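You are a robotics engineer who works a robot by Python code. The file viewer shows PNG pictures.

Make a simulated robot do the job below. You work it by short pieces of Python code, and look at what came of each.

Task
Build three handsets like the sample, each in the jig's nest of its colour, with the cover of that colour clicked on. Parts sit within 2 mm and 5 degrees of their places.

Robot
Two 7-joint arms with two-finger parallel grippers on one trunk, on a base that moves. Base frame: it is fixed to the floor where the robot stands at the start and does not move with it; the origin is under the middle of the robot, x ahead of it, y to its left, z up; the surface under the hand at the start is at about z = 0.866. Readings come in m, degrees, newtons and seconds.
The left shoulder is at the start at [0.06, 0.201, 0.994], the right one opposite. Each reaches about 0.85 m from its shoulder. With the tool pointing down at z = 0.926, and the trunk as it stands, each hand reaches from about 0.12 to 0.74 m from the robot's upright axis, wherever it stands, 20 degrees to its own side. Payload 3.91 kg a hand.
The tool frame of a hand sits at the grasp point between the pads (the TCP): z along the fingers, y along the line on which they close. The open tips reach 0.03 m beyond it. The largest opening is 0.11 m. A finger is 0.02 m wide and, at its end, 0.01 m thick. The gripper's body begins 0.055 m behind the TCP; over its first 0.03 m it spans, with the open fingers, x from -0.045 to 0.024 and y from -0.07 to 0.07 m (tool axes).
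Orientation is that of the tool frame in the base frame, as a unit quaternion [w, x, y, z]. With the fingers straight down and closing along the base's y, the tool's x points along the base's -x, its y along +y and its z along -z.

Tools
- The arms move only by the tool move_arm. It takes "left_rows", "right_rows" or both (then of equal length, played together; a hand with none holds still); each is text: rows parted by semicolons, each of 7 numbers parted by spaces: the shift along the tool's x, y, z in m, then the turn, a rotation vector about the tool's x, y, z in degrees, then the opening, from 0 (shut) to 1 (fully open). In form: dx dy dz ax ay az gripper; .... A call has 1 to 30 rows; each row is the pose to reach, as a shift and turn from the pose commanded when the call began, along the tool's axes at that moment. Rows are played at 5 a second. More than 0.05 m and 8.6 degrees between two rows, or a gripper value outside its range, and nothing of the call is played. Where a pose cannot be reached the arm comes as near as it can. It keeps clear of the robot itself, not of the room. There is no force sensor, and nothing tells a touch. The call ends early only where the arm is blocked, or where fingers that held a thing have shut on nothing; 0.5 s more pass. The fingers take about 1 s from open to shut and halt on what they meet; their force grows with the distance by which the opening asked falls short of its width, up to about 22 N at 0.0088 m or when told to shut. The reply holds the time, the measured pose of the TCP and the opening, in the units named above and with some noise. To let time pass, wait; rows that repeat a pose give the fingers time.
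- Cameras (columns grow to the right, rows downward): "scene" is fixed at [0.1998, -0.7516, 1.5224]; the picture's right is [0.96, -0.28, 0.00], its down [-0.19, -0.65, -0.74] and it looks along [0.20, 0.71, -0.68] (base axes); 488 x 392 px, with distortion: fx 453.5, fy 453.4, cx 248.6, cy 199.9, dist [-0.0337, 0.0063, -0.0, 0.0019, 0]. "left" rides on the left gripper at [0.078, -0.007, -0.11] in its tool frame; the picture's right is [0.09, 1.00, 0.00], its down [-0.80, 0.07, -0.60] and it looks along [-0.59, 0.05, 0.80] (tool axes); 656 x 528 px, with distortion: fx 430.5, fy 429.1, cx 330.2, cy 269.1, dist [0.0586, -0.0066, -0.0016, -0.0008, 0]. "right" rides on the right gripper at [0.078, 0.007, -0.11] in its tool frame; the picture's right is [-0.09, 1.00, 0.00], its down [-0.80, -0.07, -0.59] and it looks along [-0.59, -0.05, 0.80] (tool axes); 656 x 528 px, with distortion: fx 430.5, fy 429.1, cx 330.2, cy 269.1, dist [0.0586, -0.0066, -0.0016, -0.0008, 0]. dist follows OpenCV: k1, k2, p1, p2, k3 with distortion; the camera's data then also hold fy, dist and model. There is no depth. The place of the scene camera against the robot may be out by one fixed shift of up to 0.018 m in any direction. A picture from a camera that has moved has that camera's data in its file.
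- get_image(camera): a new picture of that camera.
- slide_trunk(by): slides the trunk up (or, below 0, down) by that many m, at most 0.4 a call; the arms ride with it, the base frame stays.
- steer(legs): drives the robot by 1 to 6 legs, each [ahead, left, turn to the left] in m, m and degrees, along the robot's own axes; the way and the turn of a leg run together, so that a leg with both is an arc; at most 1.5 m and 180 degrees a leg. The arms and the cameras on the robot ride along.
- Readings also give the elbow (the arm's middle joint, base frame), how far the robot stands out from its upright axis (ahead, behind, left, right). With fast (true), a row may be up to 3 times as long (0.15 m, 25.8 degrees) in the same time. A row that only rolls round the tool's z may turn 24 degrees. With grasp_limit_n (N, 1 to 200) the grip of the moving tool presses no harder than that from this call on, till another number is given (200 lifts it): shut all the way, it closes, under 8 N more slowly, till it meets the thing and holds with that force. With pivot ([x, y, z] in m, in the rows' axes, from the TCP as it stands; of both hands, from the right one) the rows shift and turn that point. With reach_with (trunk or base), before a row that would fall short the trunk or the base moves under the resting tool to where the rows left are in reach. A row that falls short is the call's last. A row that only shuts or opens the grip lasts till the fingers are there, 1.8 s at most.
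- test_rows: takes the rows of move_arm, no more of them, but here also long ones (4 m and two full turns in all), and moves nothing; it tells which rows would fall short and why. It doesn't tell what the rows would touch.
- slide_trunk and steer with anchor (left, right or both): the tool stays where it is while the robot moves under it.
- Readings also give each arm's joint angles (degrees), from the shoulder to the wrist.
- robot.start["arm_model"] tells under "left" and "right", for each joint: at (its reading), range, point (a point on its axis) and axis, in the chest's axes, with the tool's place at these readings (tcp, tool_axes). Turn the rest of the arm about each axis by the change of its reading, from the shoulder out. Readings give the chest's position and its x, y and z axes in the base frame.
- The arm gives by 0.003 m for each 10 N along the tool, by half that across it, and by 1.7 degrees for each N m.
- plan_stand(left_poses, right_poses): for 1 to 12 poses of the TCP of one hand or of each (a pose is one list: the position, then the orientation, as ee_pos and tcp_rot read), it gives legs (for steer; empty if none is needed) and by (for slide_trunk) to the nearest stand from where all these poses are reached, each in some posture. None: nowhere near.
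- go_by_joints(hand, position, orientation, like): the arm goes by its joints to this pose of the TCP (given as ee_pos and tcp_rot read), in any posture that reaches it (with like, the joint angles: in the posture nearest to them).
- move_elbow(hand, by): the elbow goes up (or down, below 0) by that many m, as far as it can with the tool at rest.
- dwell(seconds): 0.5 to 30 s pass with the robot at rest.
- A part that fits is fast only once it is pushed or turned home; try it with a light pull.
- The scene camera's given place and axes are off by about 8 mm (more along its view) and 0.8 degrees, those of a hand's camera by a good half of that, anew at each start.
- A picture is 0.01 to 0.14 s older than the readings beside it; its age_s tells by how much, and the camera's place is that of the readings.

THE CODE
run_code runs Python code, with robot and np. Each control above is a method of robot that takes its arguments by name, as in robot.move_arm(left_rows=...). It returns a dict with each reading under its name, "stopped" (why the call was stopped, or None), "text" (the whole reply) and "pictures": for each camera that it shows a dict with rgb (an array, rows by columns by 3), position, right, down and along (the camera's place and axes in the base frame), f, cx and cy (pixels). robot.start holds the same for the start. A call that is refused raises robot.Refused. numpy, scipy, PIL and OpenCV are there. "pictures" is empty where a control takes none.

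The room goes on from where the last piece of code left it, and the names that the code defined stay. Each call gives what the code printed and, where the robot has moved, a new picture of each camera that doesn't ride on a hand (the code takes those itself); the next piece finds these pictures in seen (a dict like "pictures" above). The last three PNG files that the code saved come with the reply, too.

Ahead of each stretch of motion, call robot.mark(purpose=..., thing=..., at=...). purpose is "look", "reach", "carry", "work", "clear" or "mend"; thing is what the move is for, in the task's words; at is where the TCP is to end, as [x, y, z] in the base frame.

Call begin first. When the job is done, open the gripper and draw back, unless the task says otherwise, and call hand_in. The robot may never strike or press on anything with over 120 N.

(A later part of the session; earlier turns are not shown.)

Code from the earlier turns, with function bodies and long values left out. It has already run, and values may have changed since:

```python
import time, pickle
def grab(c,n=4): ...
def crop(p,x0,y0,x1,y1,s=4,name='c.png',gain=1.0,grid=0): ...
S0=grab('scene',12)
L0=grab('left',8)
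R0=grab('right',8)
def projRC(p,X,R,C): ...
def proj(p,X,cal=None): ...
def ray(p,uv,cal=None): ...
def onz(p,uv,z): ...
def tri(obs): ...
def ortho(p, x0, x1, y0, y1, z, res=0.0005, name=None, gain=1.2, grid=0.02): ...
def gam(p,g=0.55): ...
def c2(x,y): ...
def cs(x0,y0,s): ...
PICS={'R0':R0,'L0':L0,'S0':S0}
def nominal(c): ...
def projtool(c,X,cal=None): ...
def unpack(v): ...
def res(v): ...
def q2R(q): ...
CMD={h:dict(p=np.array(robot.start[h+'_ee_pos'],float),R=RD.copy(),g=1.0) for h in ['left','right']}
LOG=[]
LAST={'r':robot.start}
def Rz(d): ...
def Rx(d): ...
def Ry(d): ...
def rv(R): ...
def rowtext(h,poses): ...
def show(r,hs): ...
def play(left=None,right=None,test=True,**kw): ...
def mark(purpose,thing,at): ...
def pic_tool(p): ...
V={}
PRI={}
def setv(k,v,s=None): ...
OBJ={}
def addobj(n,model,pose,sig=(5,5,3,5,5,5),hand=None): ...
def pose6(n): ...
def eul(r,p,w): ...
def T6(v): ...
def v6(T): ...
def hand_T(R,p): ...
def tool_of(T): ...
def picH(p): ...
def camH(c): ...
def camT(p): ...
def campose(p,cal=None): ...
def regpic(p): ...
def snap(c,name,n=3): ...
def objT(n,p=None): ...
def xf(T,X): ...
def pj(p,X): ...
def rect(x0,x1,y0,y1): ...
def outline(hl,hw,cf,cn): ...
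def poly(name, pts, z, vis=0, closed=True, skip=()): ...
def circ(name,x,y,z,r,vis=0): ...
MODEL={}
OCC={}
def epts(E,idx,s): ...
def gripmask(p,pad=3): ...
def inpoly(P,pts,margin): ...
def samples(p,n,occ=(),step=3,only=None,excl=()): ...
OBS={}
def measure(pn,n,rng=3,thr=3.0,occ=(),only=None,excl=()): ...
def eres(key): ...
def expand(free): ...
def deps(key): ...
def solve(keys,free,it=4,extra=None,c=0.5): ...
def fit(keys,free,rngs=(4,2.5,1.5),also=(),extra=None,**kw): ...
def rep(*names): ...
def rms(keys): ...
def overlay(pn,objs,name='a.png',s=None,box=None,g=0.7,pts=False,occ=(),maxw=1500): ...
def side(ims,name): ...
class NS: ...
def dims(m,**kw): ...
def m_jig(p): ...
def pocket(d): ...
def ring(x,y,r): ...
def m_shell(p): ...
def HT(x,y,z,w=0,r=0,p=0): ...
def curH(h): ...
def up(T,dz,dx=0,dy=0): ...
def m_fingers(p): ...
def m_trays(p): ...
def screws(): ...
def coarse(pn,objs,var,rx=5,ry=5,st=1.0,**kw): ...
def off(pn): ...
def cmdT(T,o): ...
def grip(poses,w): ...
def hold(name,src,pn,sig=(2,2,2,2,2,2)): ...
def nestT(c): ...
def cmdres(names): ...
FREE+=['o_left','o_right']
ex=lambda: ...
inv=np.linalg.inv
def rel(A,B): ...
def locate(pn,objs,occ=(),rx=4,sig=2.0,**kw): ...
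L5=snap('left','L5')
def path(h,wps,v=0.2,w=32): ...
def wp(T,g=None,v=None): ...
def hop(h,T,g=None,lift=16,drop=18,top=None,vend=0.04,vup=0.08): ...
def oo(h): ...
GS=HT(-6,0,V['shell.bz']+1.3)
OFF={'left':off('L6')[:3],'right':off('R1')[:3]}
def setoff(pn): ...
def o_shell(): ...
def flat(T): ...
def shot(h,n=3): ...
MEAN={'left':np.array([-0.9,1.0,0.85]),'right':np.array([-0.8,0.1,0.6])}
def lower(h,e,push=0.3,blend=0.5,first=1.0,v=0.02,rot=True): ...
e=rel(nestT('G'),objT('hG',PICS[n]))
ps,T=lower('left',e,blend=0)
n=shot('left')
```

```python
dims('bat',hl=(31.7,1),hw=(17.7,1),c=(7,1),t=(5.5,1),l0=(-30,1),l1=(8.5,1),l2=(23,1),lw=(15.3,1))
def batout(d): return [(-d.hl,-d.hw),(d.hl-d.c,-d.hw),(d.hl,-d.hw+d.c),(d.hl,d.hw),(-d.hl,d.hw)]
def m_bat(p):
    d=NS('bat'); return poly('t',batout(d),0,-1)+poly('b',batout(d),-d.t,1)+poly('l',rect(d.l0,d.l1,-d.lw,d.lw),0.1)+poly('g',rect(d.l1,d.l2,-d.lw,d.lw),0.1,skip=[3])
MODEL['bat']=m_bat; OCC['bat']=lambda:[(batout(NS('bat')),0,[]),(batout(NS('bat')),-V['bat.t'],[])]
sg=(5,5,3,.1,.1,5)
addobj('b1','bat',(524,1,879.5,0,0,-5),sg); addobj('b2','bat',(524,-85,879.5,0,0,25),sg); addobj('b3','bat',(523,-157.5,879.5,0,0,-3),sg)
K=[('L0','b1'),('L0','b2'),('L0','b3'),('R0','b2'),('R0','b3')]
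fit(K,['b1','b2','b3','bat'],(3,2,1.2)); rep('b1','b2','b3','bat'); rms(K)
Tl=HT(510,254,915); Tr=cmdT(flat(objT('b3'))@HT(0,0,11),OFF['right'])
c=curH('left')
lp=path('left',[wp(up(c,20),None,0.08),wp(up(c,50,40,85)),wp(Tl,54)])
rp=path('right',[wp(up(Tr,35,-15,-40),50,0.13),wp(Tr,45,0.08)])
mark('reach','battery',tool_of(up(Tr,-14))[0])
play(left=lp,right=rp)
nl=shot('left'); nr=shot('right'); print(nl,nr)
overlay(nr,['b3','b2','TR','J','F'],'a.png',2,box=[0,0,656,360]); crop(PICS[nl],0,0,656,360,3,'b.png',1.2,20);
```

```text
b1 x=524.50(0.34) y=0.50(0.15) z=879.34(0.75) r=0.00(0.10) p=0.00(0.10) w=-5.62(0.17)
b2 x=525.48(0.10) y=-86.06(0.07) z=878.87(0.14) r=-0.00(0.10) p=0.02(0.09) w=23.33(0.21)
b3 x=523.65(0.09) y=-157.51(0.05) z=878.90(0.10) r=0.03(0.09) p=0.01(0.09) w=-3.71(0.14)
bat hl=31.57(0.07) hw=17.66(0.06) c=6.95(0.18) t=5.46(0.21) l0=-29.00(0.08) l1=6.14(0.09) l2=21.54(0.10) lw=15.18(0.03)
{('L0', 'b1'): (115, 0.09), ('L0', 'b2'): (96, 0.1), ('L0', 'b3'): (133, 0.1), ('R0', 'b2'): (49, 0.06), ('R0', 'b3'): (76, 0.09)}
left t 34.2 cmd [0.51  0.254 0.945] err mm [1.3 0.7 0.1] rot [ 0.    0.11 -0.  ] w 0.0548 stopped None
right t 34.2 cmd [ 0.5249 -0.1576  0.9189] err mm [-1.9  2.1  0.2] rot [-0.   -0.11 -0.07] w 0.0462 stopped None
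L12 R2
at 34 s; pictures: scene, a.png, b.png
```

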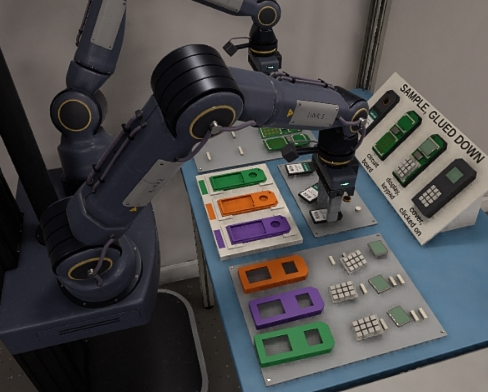

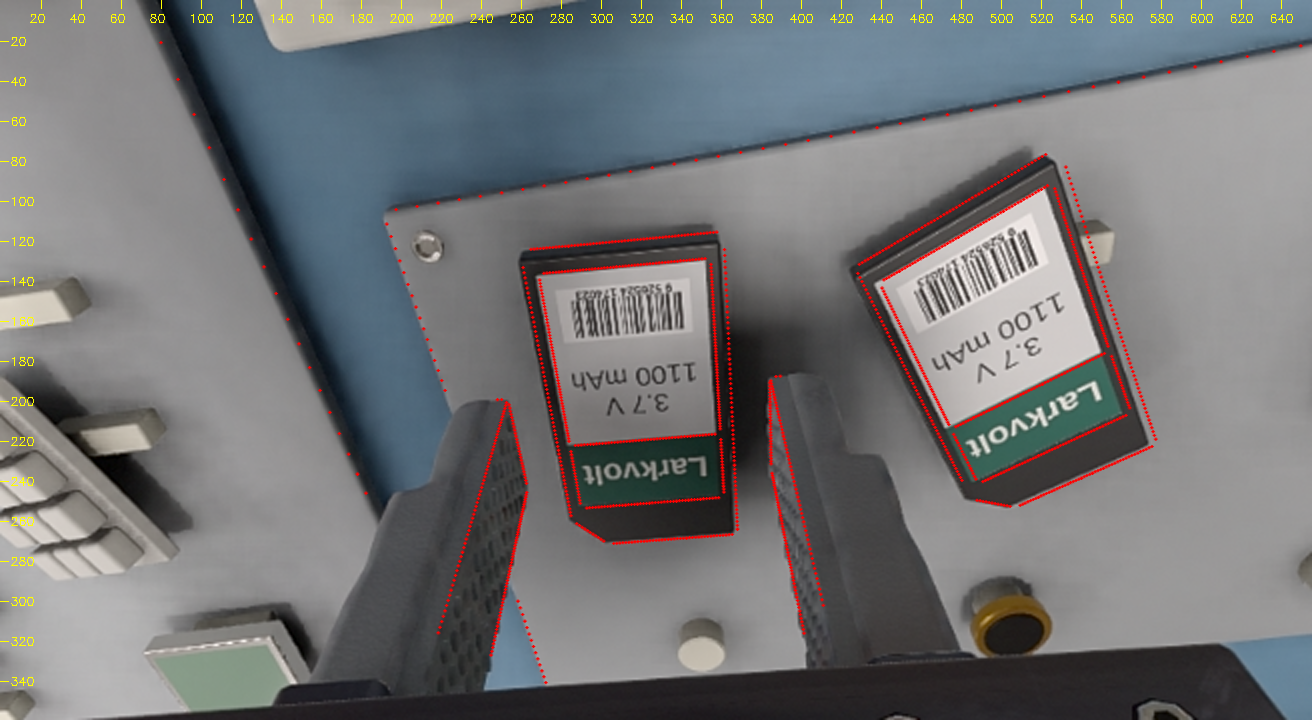

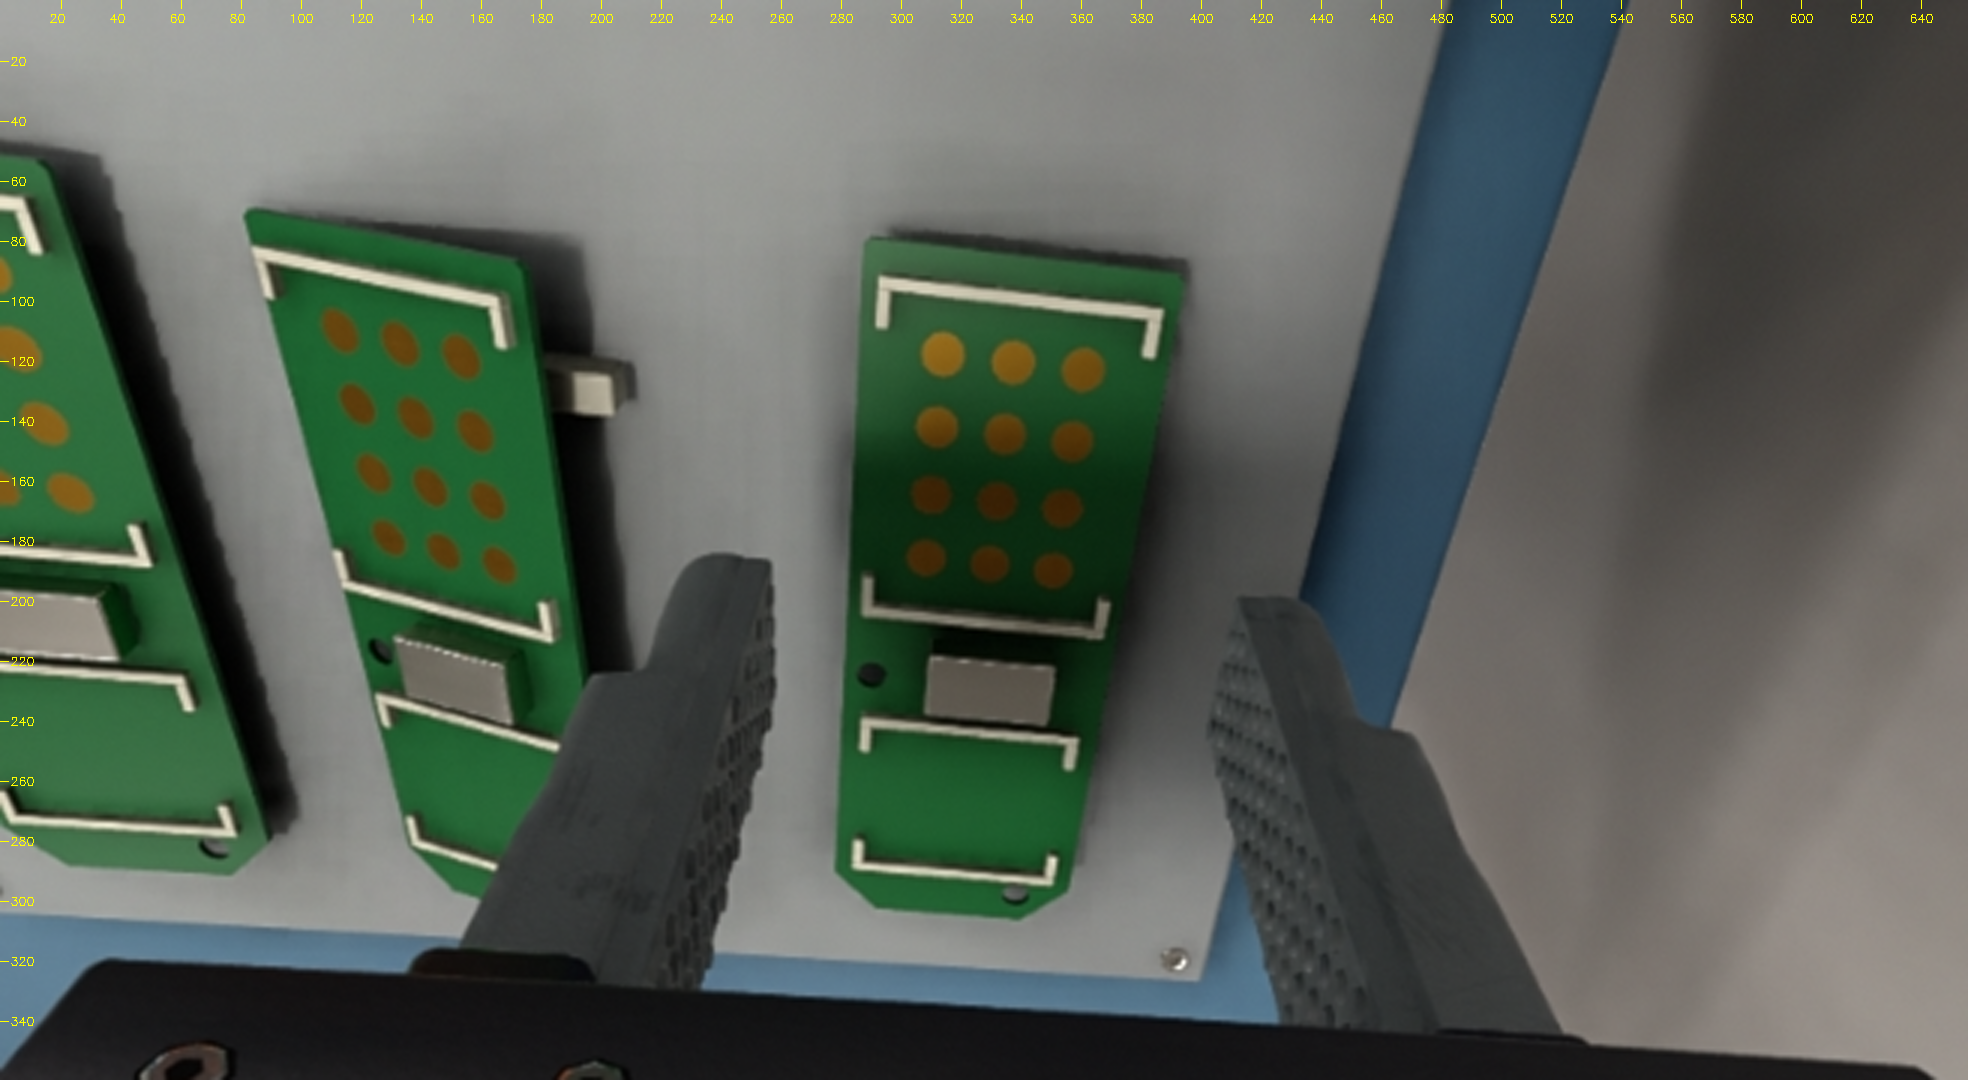

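```python
locate('R2',['b3','b2','TR'],rx=3,occ=['b2','b3'])
measure('R2','F',1.5,thr=1.5); measure('L12','F',1.5,thr=1.5); locate('L12',['TR'],rx=0)
for k in ('sP','sO','sG'): setv(k+'.r',0,.03); setv(k+'.p',0,.03)
PN=[k for k in PICS if k[0] in 'LR' and any(o[0]==k and not OBJ[o[1]]['hand'] for o in OBS)]
FREEN=[k for k in PN if k not in('L5','L11')]
ALL=list(OBS); FREE=list(dict.fromkeys(FREE+PN+['b1','b2','b3','bat','sP','sO','sG','hO','hG']))
for h in ['left','right']:
    for a in 'xyz': PRI['o_%s.%s'%(h,a)]=(0,1.5)
ex=lambda: np.r_[screws(),(V['fingers.xn']+V['fingers.xf'])/0.05,cmdres(FREEN),[(V[k+'.z']-V['J.z']+V['shell.bz'])/0.1 for k in ('sP','sO','sG')],(picH(L5)[2,3]-V['J.z'])/0.15]
t0=time.time(); fit(ALL,FREE,(1.5,1.2),extra=ex); print(time.time()-t0)
rep('cal_left','cal_right','fingers','J','jig','shell','bat','sP','sO','sG','b1','b2','b3','trays','o_left','o_right')
for n in PN: print(n,off(n).round(2),v6(picH(PICS[n])).round(2))
overlay('R2',['b3','b2','TR','F'],'a.png',4,box=[200,60,600,340],pts=True);
```

```text
R2 off [-1.6   1.41  0.01 -0.01 -0.09  0.04] H [ 523.25 -156.22  888.94   -0.01   -0.09   -3.68] sd [0.04 0.03 0.06 0.04 0.05 0.03]
{('R2', 'b3'): (280, 0.31), ('R2', 'b2'): (302, 0.3), ('R2', 'TR'): (76, 0.37)}
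L12 off [-0.58  1.05  1.07 -0.09  0.25 -0.13] H [509.42 255.05 916.07  -0.09   0.25  -0.13] sd [1.34 0.44 1.43 0.05 0.06 0.05]
{('L12', 'TR'): (62, 0.11)}
4.5859856605529785
cal_left x=-1.14(0.06) y=0.03(0.08) z=-2.24(0.10) r=0.05(0.03) p=0.07(0.02) w=0.18(0.02)
cal_right x=2.93(0.08) y=-1.44(0.11) z=-3.18(0.09) r=-0.32(0.04) p=0.11(0.03) w=0.26(0.02)
fingers xn=-9.77(0.03) xf=9.77(0.03) dw=0.70(0.02) z=0.00(0.01)
J x=377.69(0.17) y=-78.92(0.15) z=873.78(0.19) r=-0.01(0.02) p=0.03(0.02) w=0.01(0.02)
jig pitch=80.00(0.04) rl=39.93(0.03) rw=19.93(0.02) sx0=-87.33(0.07) sx1=-74.57(0.04) sw=24.94(0.03) h=3.29(0.02) il=62.61(0.04) iw=25.65(0.02) cf=9.03(0.04) ol=70.54(0.04) ow=32.79(0.02) e=41.19(0.02) dx=0.02(0.01)
shell hl=59.00(0.04) hw=22.14(0.02) cf=7.95(0.05) cn=1.27(0.03) fl=61.79(0.04) fw=24.92(0.02) fcf=8.88(0.05) fcn=1.81(0.03) fz=-3.77(0.04) bz=-8.60(0.05) px0=-54.63(0.04) px1=10.61(0.02) pw=18.59(0.01) pc=7.03(0.02) pz=-5.90(0.02) sx=33.94(0.03) sr=9.55(0.01) sz=-5.86(0.04)
bat hl=31.59(0.06) hw=17.74(0.03) c=6.97(0.08) t=5.21(0.18) l0=-28.80(0.06) l1=6.15(0.06) l2=21.42(0.07) lw=15.06(0.02)
sP x=377.90(0.18) y=-158.56(0.17) z=882.45(0.20) r=0.01(0.03) p=0.00(0.03) w=-0.12(0.03)
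sO x=377.84(0.17) y=-79.06(0.15) z=882.43(0.19) r=0.01(0.03) p=-0.01(0.03) w=0.06(0.03)
sG x=377.30(0.17) y=0.99(0.15) z=882.47(0.20) r=0.00(0.03) p=0.00(0.03) w=0.27(0.04)
b1 x=524.09(0.37) y=0.73(0.21) z=880.12(0.73) r=-0.00(0.10) p=0.00(0.10) w=-5.66(0.17)
b2 x=525.34(0.21) y=-85.90(0.17) z=879.11(0.23) r=-0.04(0.09) p=-0.01(0.08) w=23.17(0.07)
b3 x=523.40(0.21) y=-157.17(0.18) z=879.15(0.23) r=0.03(0.09) p=0.05(0.09) w=-3.70(0.08)
trays l0=-79.80(0.09) l1=234.62(0.20) l2=145.30(0.10) l3=384.77(0.21) m0=105.21(0.08) m1=244.74(0.20) m2=-119.63(0.10) m3=119.55(0.12) r0=-79.39(0.12) r1=234.95(0.21) r2=-384.57(0.26) r3=-145.43(0.10) z=-8.99(0.11)
o_left x=-0.50(0.24) y=0.94(0.24) z=0.86(0.24)
o_right x=-0.99(0.38) y=0.92(0.38) z=0.28(0.38)
R0 [ 0.09  0.58 -0.19  0.03  0.05  0.03] [ 297.99 -231.62 1152.91    0.03    0.05    0.03]
L0 [ 0.35  0.73  0.49 -0.01  0.01 -0.01] [ 439.05   75.23 1101.19   -0.01    0.01   -0.01]
L1 [-0.46  0.66  1.1   0.    0.09 -0.02] [344.54 215.66 961.1    0.     0.09  -0.02]
L2 [-0.32  0.87  0.86 -0.21  0.22 -0.09] [383.68 259.87 897.86  -0.21   0.22   2.41]
L3 [-0.62  0.96  0.86 -0.01  0.02 -0.22] [383.   258.42 873.91   0.     0.02   2.37]
L4 [-1.07  1.2   1.41 -0.21  0.2  -0.09] [ 371.73 -159.55  882.69   -0.21    0.2    -0.08]
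R1 [-1.47  0.72  1.    0.13  0.04  0.04] [ 438.53 -364.28  976.      0.13    0.04    0.04]
L5 [-0.71  1.86  2.82  0.06 -0.04 -0.08] [ 372.37 -158.22  874.12    0.06   -0.04   -0.07]
L6 [-0.94  1.76  1.73  0.07  0.15 -0.07] [381.57 122.79 875.8    0.07   0.14   0.  ]
L7 [-1.02  0.58  0.34  0.08  0.19 -0.01] [371.67 -80.25 880.97   0.08   0.21  -0.06]
L8 [-0.95  0.56  0.34  0.07 -0.05 -0.04] [371.58 -79.22 874.83   0.07  -0.03  -0.09]
L10 [-0.6   1.13  0.92  0.11  0.12 -0.26] [371.71   1.84 881.31   0.11   0.14  -0.02]
L11 [-0.97  0.9   0.84  0.11 -0.02 -0.02] [370.95   0.99 874.26   0.12  -0.     0.42]
L12 [-0.1   1.01  0.65 -0.08  0.25 -0.14] [509.9  255.01 915.65  -0.08   0.25  -0.14]
R2 [-1.75  1.7   0.09  0.01 -0.09 -0.02] [ 523.1  -155.93  889.02    0.01   -0.09   -3.74]
at 34 s; pictures: a.png
```

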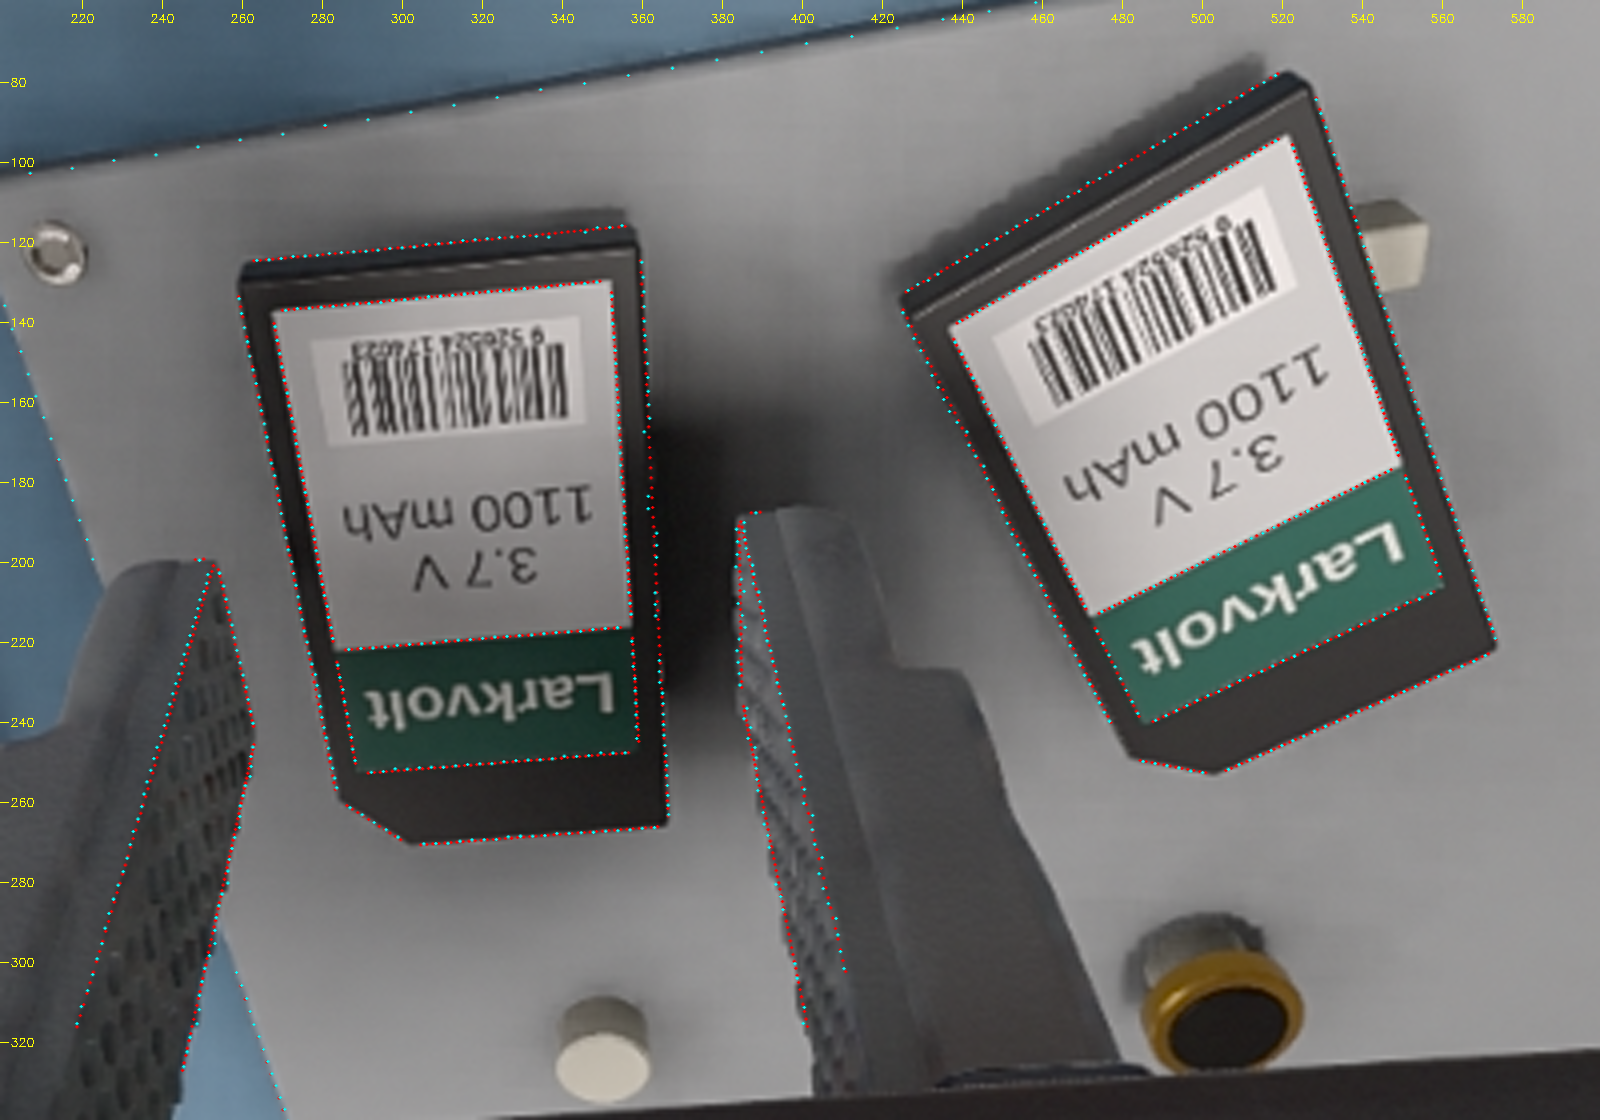

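```python
setoff('R2'); setoff('L12'); V['bat.t']=5.3; setv('b1.z',879.12,.1); fit([('L0','b1')],['b1'],(1.2,))
def batT(c): return objT('s'+c)@HT((V['shell.px0']+V['shell.px1'])/2,0,V['shell.pz']+V['bat.t'])
T=cmdT(flat(objT('b3'))@HT(0,0,-2.4),OFF['right'])
mark('reach','battery',tool_of(T)[0])
play(right=grip(path('right',[wp(T,42,0.03)]),0),grasp_limit_n=15)
n=shot('right'); addobj('hb3','bat',(0,0,2.4,0,0,0),(2,2,2,2,2,2),hand=True); fit([(n,'hb3')],['hb3'],(4,3,2,1.2)); rep('hb3'); rms([(n,'hb3')])
overlay(n,['hb3'],'b.png',4,box=[200,90,440,310])
assert 0.033<LAST['r']['right_grip_width']<0.036 and 1.6<V['hb3.z']<3.3
T=cmdT(batT('P')@inv(flat(T6(pose6('hb3')))),OFF['right'])
mark('carry','battery',tool_of(up(T,3.5))[0])
play(right=hop('right',flat(up(T,10)),lift=16,drop=10))
SS=['sP','sO','sG']
n=shot('right'); locate(n,['J','sP','sO'],occ=['hb3']+SS); setoff(n)
fit([(n,'hb3')],['hb3'],(2,1.2)); rep('hb3'); e=rel(batT('P'),objT('hb3',PICS[n])); print(e)
overlay(n,['hb3','J','sP','sO'],'a.png',3,box=[100,0,656,350],occ=['hb3']+SS);
```

```text
right t 35.9 cmd [ 0.5252 -0.1589  0.9067] err mm [-2.1  1.1  0.5] rot [-0.11  0.23 -0.2 ] w 0.0355 stopped None
hb3 x=-0.43(0.09) y=0.01(0.03) z=1.97(0.17) r=0.38(0.27) p=0.15(0.15) w=-0.03(0.08)
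{('R3', 'hb3'): (248, 0.1)}
right t 38.3 cmd [ 0.3581 -0.1602  0.9198] err mm [-1.2  0.3  1.3] rot [ 0.    0.   -0.15] w 0.0354 stopped None
R4 off [-1.71  0.73  1.22 -0.13  0.01 -0.05] H [ 356.36 -159.51  891.02   -0.13    0.01   -0.14] sd [0.02 0.02 0.04 0.02 0.02 0.01]
{('R4', 'J'): (643, 0.36), ('R4', 'sP'): (263, 0.18), ('R4', 'sO'): (604, 0.11)}
hb3 x=-0.23(0.09) y=-0.03(0.03) z=1.57(0.18) r=0.53(0.27) p=-0.14(0.16) w=0.02(0.08)
[ 0.24 -1.01 10.73  0.39 -0.13  0.  ]
at 38 s; pictures: scene, b.png, a.png
```

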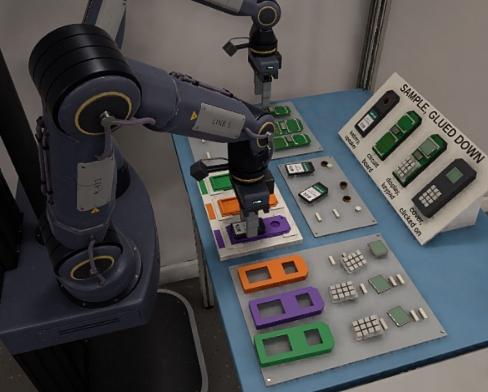

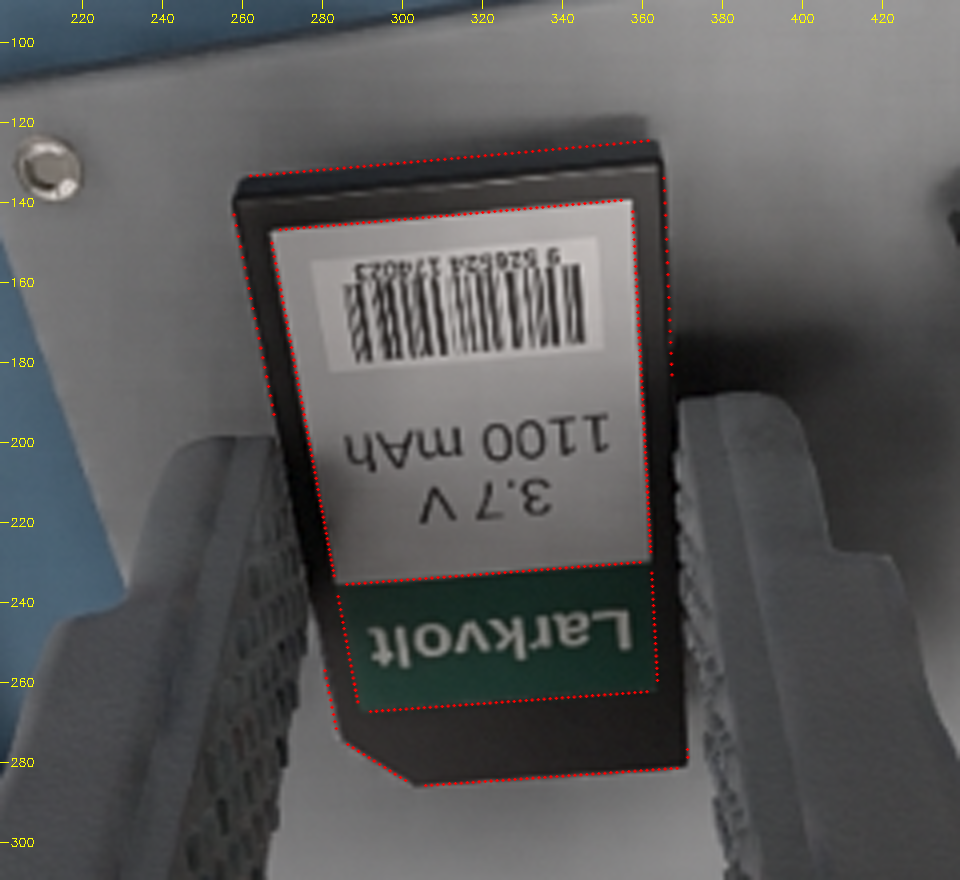

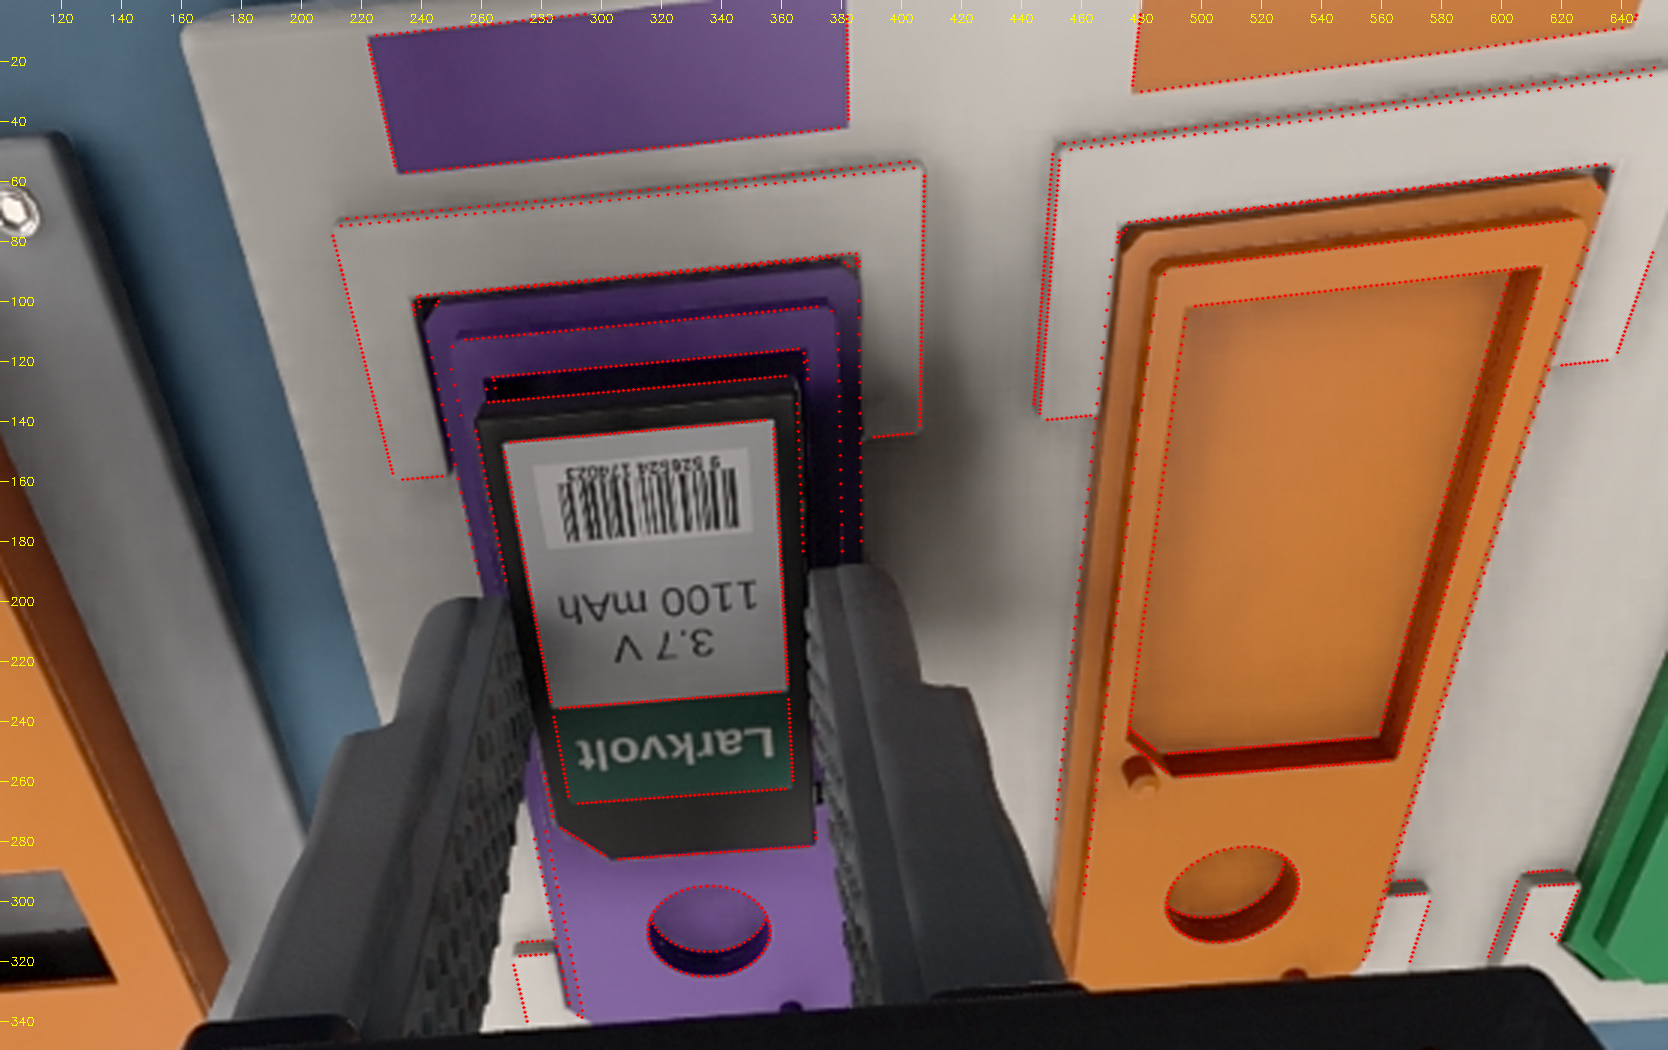

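```python
def lower(h,pn,e,dz=None,zH=None,first=1.0,v=0.02,rot=True):
    """e: the held part against its place; go down by dz (or to hand height zH), mending x, y, yaw first"""
    c=curH(h); H=picH(PICS[pn]); o=off(pn)
    if dz is None: dz=H[2,3]-zH
    T=up(c,-dz,-e[0],-e[1]); yaw=e[5]-0.6*o[5]
    if rot and abs(yaw)>0.15: T[:3,:3]=Rz(-yaw)@T[:3,:3]
    A=T.copy(); A[2,3]=c[2,3]-first
    return path(h,[wp(A,None,0.01),wp(T,None,v)]),T
ps,T=lower('right',n,e,zH=V['sP.z']+0.9,first=2)
mark('carry','battery',tool_of(T)[0])
play(right=grip(ps,42))
def check(h,name,model,Tn,refs,occ,png='a.png',box=(180,60,480,350),sig=(2,2,2,3,3,2),**kw):
    n=shot(h); addobj(name,model,v6(Tn),sig)
    locate(n,refs,occ=occ+[name],rx=0)
    fit([(n,name)],[name],(4,3,2,1.2),**kw); e=rel(Tn,objT(name)); print('seat error',name,e); rms([(n,name)])
    overlay(n,[name],png,4,box=list(box)); return e
check('right','bP','bat',batT('P'),['J','sP','sO'],SS,only=['l','g']);
```

```text
right t 40.4 cmd [ 0.3578 -0.1592  0.9121] err mm [-1.2  0.8 -0.5] rot [-0.11  0.11 -0.15] w 0.0443 stopped None
R5 off [-1.9   0.77  0.42 -0.12  0.03 -0.1 ] H [ 355.93 -158.45  882.56   -0.12    0.03   -0.18] sd [0.02 0.01 0.04 0.02 0.02 0.01]
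{('R5', 'J'): (619, 0.3), ('R5', 'sP'): (432, 0.31), ('R5', 'sO'): (575, 0.11)}
seat error bP [-0.05 -0.21 -0.16 -0.12  0.02  0.32]
{('R5', 'bP'): (149, 0.08)}
at 40 s; pictures: scene, a.png
```

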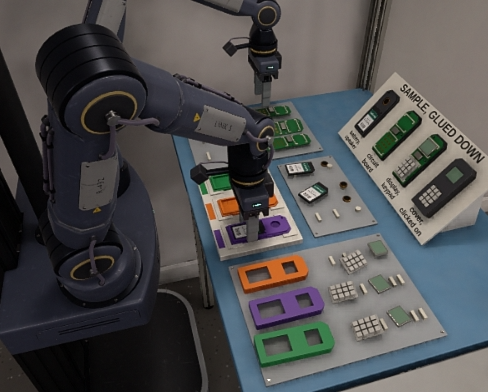

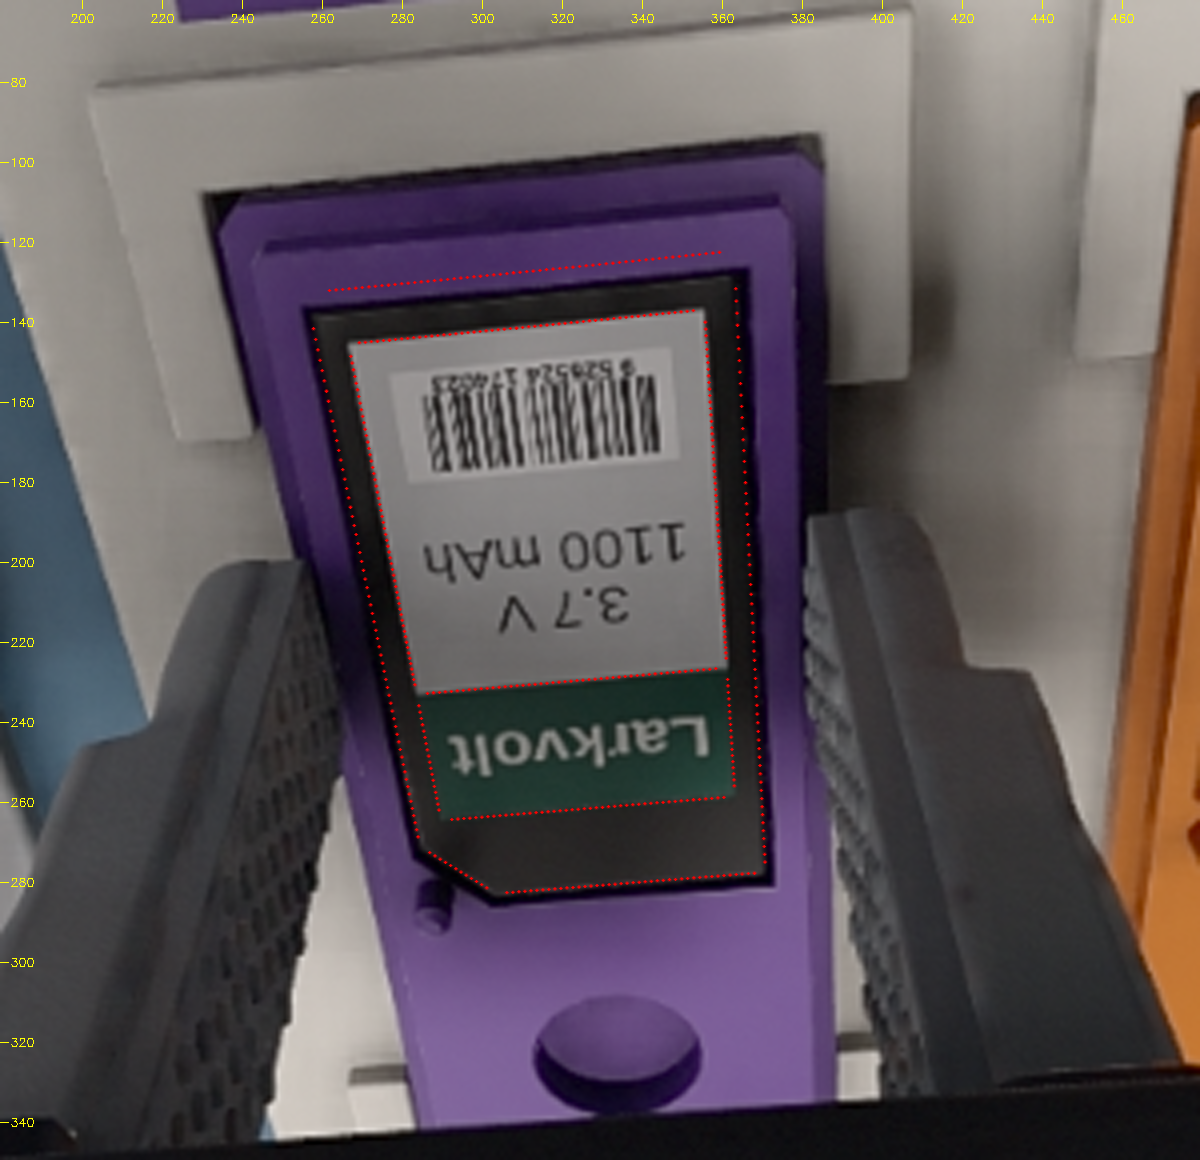

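```python
def fetch_bat(b,c,others):
    h='h'+b
    T=cmdT(flat(objT(b))@HT(0,0,-2.5),[-1.7,1.2,0.5])
    mark('reach','battery',tool_of(T)[0])
    play(right=grip(hop('right',T,45,lift=12,drop=14),0))
    n=shot('right'); addobj(h,'bat',(0,0,2.4,0,0,0),(2,2,2,2,2,2),hand=True); fit([(n,h)],[h],(4,3,2,1.2)); rep(h); rms([(n,h)])
    overlay(n,[h],'b.png',2,box=[0,0,656,360]); print(n)
    assert 0.033<LAST['r']['right_grip_width']<0.0362 and 1.3<V[h+'.z']<3.6
    T=cmdT(batT(c)@inv(flat(T6(pose6(h)))),[-1.8,0.9,0.6])
    mark('carry','battery',tool_of(up(T,3.5))[0])
    play(right=hop('right',flat(up(T,9)),lift=17,drop=10))
    n=shot('right'); locate(n,['J']+SS,occ=[h]+SS+others); setoff(n)
    fit([(n,h)],[h],(2,1.2)); rep(h); e=rel(batT(c),objT(h,PICS[n])); print(e)
    overlay(n,[h,'J']+SS,'a.png',2,box=[0,0,656,350],occ=[h]+SS+others); return n,e
n,e=fetch_bat('b2','O',['bP'])
```

```text
right t 41.1 cmd [ 0.527  -0.0871  0.9061] err mm [-169.1  -70.6   19.3] rot [  0.    0.  -23.4] w 0.042 stopped stopped in row 2 (right hand): the held thing left the tool; the commanded pose is now the measured one
t: 41.1
left_ee_pos: [0.5111, 0.2546, 0.9451]
left_tcp_rot: [-0.001, 0.0, 1.0, 0.0]
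left_grip_width: 0.0548
left_joint angles: [-6.5, 29.4, -8.8, 85.2, -17.1, 66.4, 5.8]
left_elbow: [0.2247, 0.2868, 1.2804]
right_ee_pos: [0.3579, -0.1577, 0.9254]
right_tcp_rot: [0.0, 0.002, 1.0, 0.0]
right_grip_width: 0.042
right_joint angles: [-12.4, 14.2, 4.6, 119.4, -25.1, 55.2, 33.2]
right_elbow: [0.1425, -0.2956, 1.3085]
right joints allow a turn about the tool's z of: [150.0, -240.0]
trunk travel left (down, up): [-0.438, 0.152]
robot x, y, heading: [-0.0003, -0.0009, 0.3]
stands out: [0.555, 0.287, 0.345, 0.366]
chest position: [0.0019, -0.0, 0.9943]
chest axes: [[1.0, 0.0, -0.0018], [0.0, 1.0, -0.0001], [0.0018, 0.0001, 1.0]]
stopped in row 2 (right hand): the held thing left the tool; the commanded pose is now the measured one
hb2 x=1.26(0.17) y=0.65(0.05) z=-0.56(0.34) r=-2.25(0.68) p=0.94(0.37) w=0.97(0.16)
{('R6', 'hb2'): (154, 0.46)}
R6
Traceback (most recent call last):
  File "code29", line 16, in <module>
    n,e=fetch_bat('b2','O',['bP'])
        ~~~~~~~~~^^^^^^^^^^^^^^^^^
  File "code29", line 9, in fetch_bat
    assert 0.033<LAST['r']['right_grip_width']<0.0362 and 1.3<V[h+'.z']<3.6
           ^^^^^^^^^^^^^^^^^^^^^^^^^^^^^^^^^^^^^^^^^^^^^^^^^^^^^^^^^^^^^^^^
AssertionError
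at 41 s; pictures: scene, b.png
```

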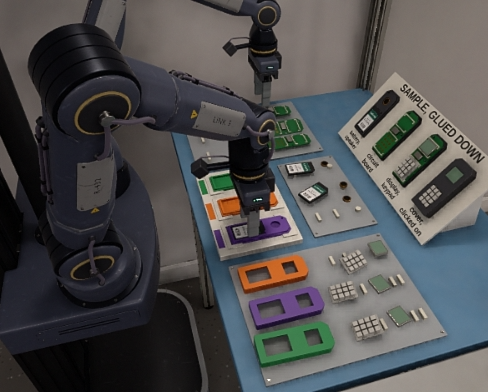

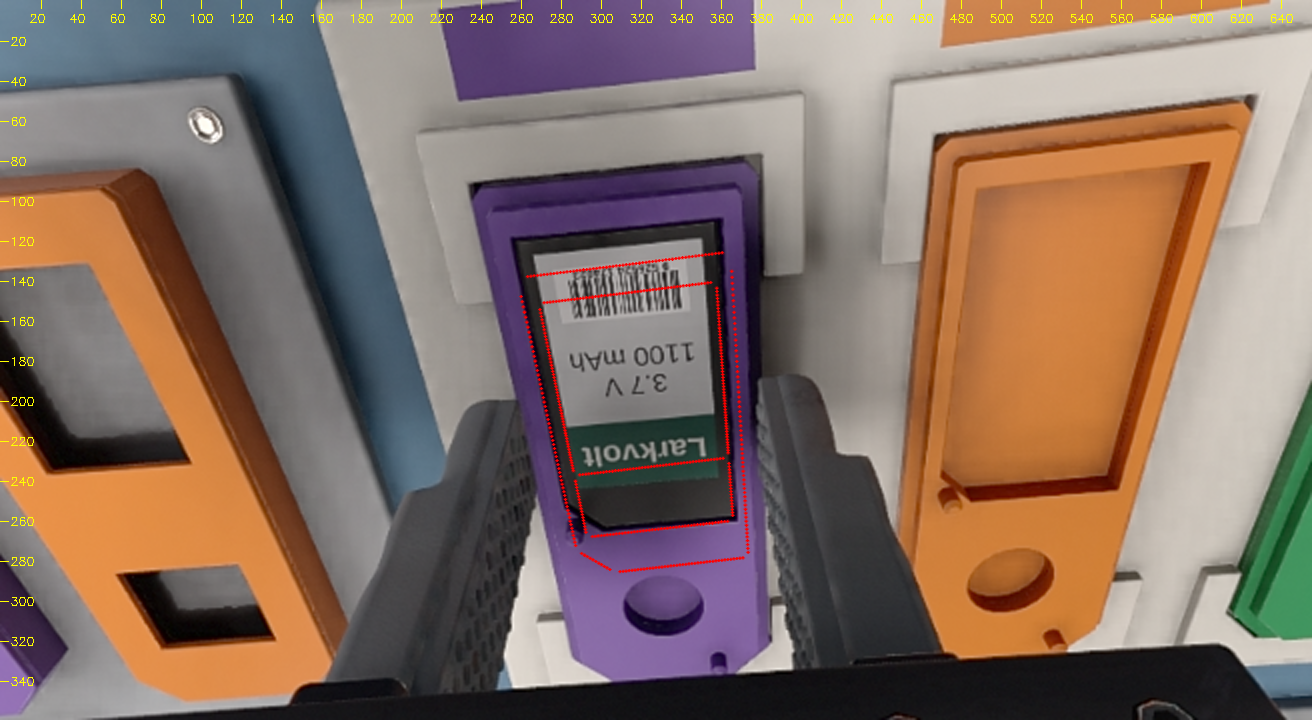

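```python
def resync(h,pn,refs,occ,g):
    p=PICS[pn]; r=LAST['r']; CMD[h]=dict(p=np.array(r[h+'_ee_pos']),R=q2R(r[h+'_tcp_rot']),g=g/110); p['cmd']=dict(CMD[h])
    for a in 'xyz': V['o_%s.%s'%(h,a)]=0
    locate(pn,refs,occ=occ); q,R=tool_of(picH(p)); CMD[h].update(p=q,R=R); p['cmd']=dict(CMD[h]); setoff(pn)
resync('right','R6',['J','sO'],SS+['bP'],42)
print(pose6('sP')); setv('sP.r',0,1); setv('sP.p',0,1)
fit([('R6','sP')],['sP'],(3,2,1.2),occ=['bP'],excl=['q']); rep('sP'); fit([('R6','bP')],['bP'],(3,2,1.2),only=['l','g']); print(rel(nestT('P'),objT('sP')),rel(batT('P'),objT('bP')))
OBS.pop(('R6','hb2'))
overlay('R6',['sP','bP','J'],'a.png',4,box=[180,40,480,350],occ=SS);
```

```text
R6 off [ 0.1  -0.43 -0.52 -0.18 -0.02  0.05] H [ 358.   -158.13  894.88   -0.18   -0.02   -0.18] sd [0.02 0.02 0.05 0.03 0.03 0.01]
{('R6', 'J'): (604, 0.25), ('R6', 'sO'): (585, 0.19)}
[ 377.90256 -158.56463  882.455      0.01138    0.00258   -0.11795]
sP x=377.80(0.06) y=-159.35(0.03) z=882.99(0.11) r=0.31(0.16) p=0.25(0.08) w=0.06(0.04)
[ 0.1  -0.43  0.59  0.32  0.22  0.05] [-0.11 -0.1  -0.52 -0.43 -0.17  0.34]
at 41 s; pictures: a.png
```

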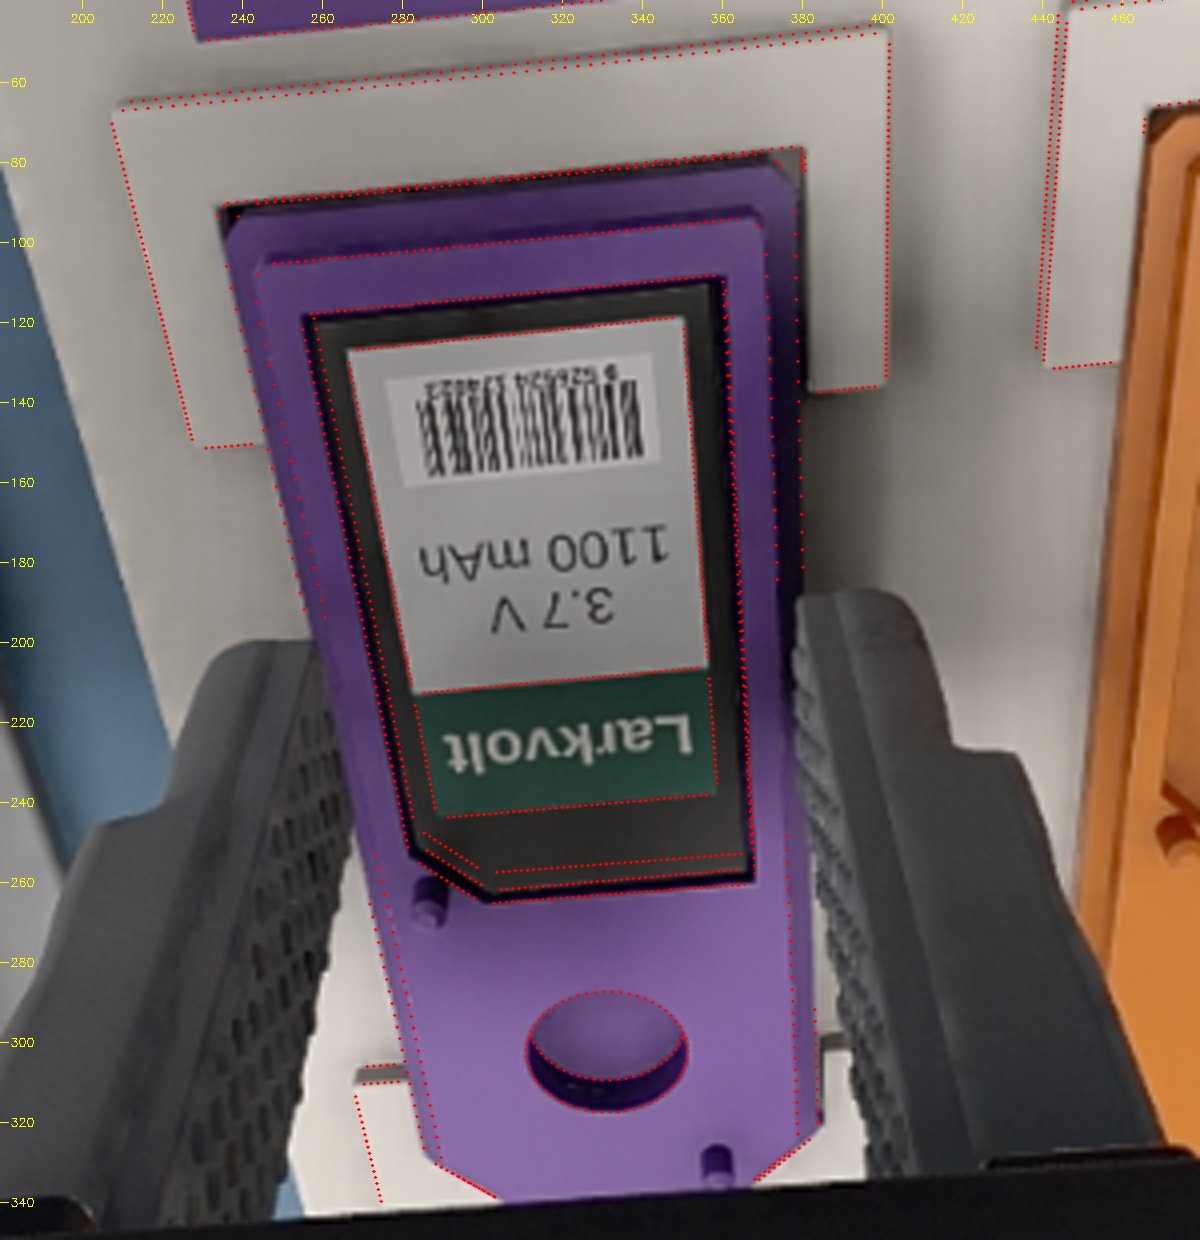

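```python
_samples=samples
def samples(p,n,occ=(),step=3,only=None,excl=()):
    return _samples(p,n,occ,step,only or OBJ[n].get('only'),list(excl)+OBJ[n].get('excl',[]))
OBJ['sP']['excl']=['p','q']; OBJ['bP']['only']=['l','g']
setv('sP.z',882.45,.03); setv('sP.r',0,.02); setv('sP.p',0,.02)
fit([('R6','sP')],['sP'],(1.5,1.2)); print(rel(nestT('P'),objT('sP')),rel(batT('P'),objT('bP')))
_play=play
class Stopped(Exception): pass
def play(*a,**k):
    r=_play(*a,**k)
    if r['stopped']: raise Stopped(r['stopped'])
    return r
def fetch_bat(b,c,others):
    h='h'+b
    T=cmdT(flat(objT(b))@HT(0,0,-2.5),OFF['right'])
    mark('reach','battery',tool_of(T)[0])
    play(right=hop('right',T,46,lift=12 if curH('right')[2,3]<890 else 2,drop=14))
    n=shot('right'); locate(n,[b,'TR'],occ=[b],rx=3); setoff(n); e=rel(flat(objT(b))@HT(0,0,-2.5),picH(PICS[n])); print('grasp error',e)
    c0=curH('right'); ps=path('right',[wp(up(c0,-e[2]),None,0.02)]) if abs(e[2])>0.6 else []
    ps=ps or [(CMD['right']['p'],CMD['right']['R'],0)]
    play(right=grip(ps,0) if ps[-1][2] else ps)
    n=shot('right'); addobj(h,'bat',(-e[0],0,2.4,0,0,0),(2,2,2,2,2,2),hand=True); fit([(n,h)],[h],(4,3,2,1.2)); rep(h); rms([(n,h)])
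    overlay(n,[h],'b.png',2,box=[0,0,656,360]); print(n)
    assert 0.033<LAST['r']['right_grip_width']<0.0362 and 1.3<V[h+'.z']<3.6
    T=cmdT(batT(c)@inv(flat(T6(pose6(h)))),OFF['right'])
    mark('carry','battery',tool_of(up(T,3.5))[0])
    play(right=hop('right',flat(up(T,9)),lift=17,drop=10))
    n=shot('right'); locate(n,['J']+SS+others,occ=[h]+SS+others); setoff(n)
    fit([(n,h)],[h],(2,1.2)); rep(h); e=rel(batT(c),objT(h,PICS[n])); print(e)
    overlay(n,[h,'J']+SS,'a.png',2,box=[0,0,656,350],occ=[h]+SS+others); return n,e
n,e=fetch_bat('b2','O',['bP'])
```

```text
[ 0.34 -0.4   0.07  0.01 -0.04  0.05] [-0.36 -0.13  0.11 -0.12  0.08  0.35]
right t 43.5 cmd [ 0.5253 -0.0859  0.9066] err mm [ 0.6 -0.2  0.1] rot [ 0.    0.   -0.21] w 0.0454 stopped None
R7 off [ 0.4   0.32 -0.44  0.13 -0.08 -0.16] H [525.74 -85.58 876.18   0.13  -0.08  23.  ] sd [0.03 0.02 0.05 0.02 0.04 0.02]
{('R7', 'b2'): (285, 0.12), ('R7', 'TR'): (130, 0.14)}
grasp error [ 0.49  0.14 -0.44  0.13 -0.08 -0.16]
right t 44.5 cmd [ 0.5253 -0.0859  0.9066] err mm [-0.5 -0.1  0.9] rot [-0.14  0.09 -0.21] w 0.0352 stopped None
hb2 x=0.03(0.08) y=0.02(0.03) z=2.40(0.16) r=-0.16(0.28) p=0.03(0.16) w=-0.14(0.08)
{('R8', 'hb2'): (239, 0.11)}
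R8
right t 47.1 cmd [ 0.3554 -0.0794  0.9189] err mm [0.5 0.1 0.4] rot [0.11 0.23 0.14] w 0.0352 stopped None
R9 off [ 0.23  0.55 -0.47  0.17  0.24  0.27] H [355.63 -78.87 888.4    0.17   0.24   0.47] sd [0.01 0.01 0.02 0.01 0.02 0.01]
{('R9', 'J'): (842, 0.32), ('R9', 'sP'): (239, 0.33), ('R9', 'sO'): (262, 0.21), ('R9', 'sG'): (580, 0.14), ('R9', 'bP'): (150, 0.11)}
hb2 x=0.11(0.09) y=-0.01(0.03) z=2.25(0.18) r=0.11(0.28) p=-0.09(0.16) w=-0.06(0.08)
[-0.07  0.2   8.82  0.27  0.15  0.35]
at 47 s; pictures: scene, b.png, a.png
```

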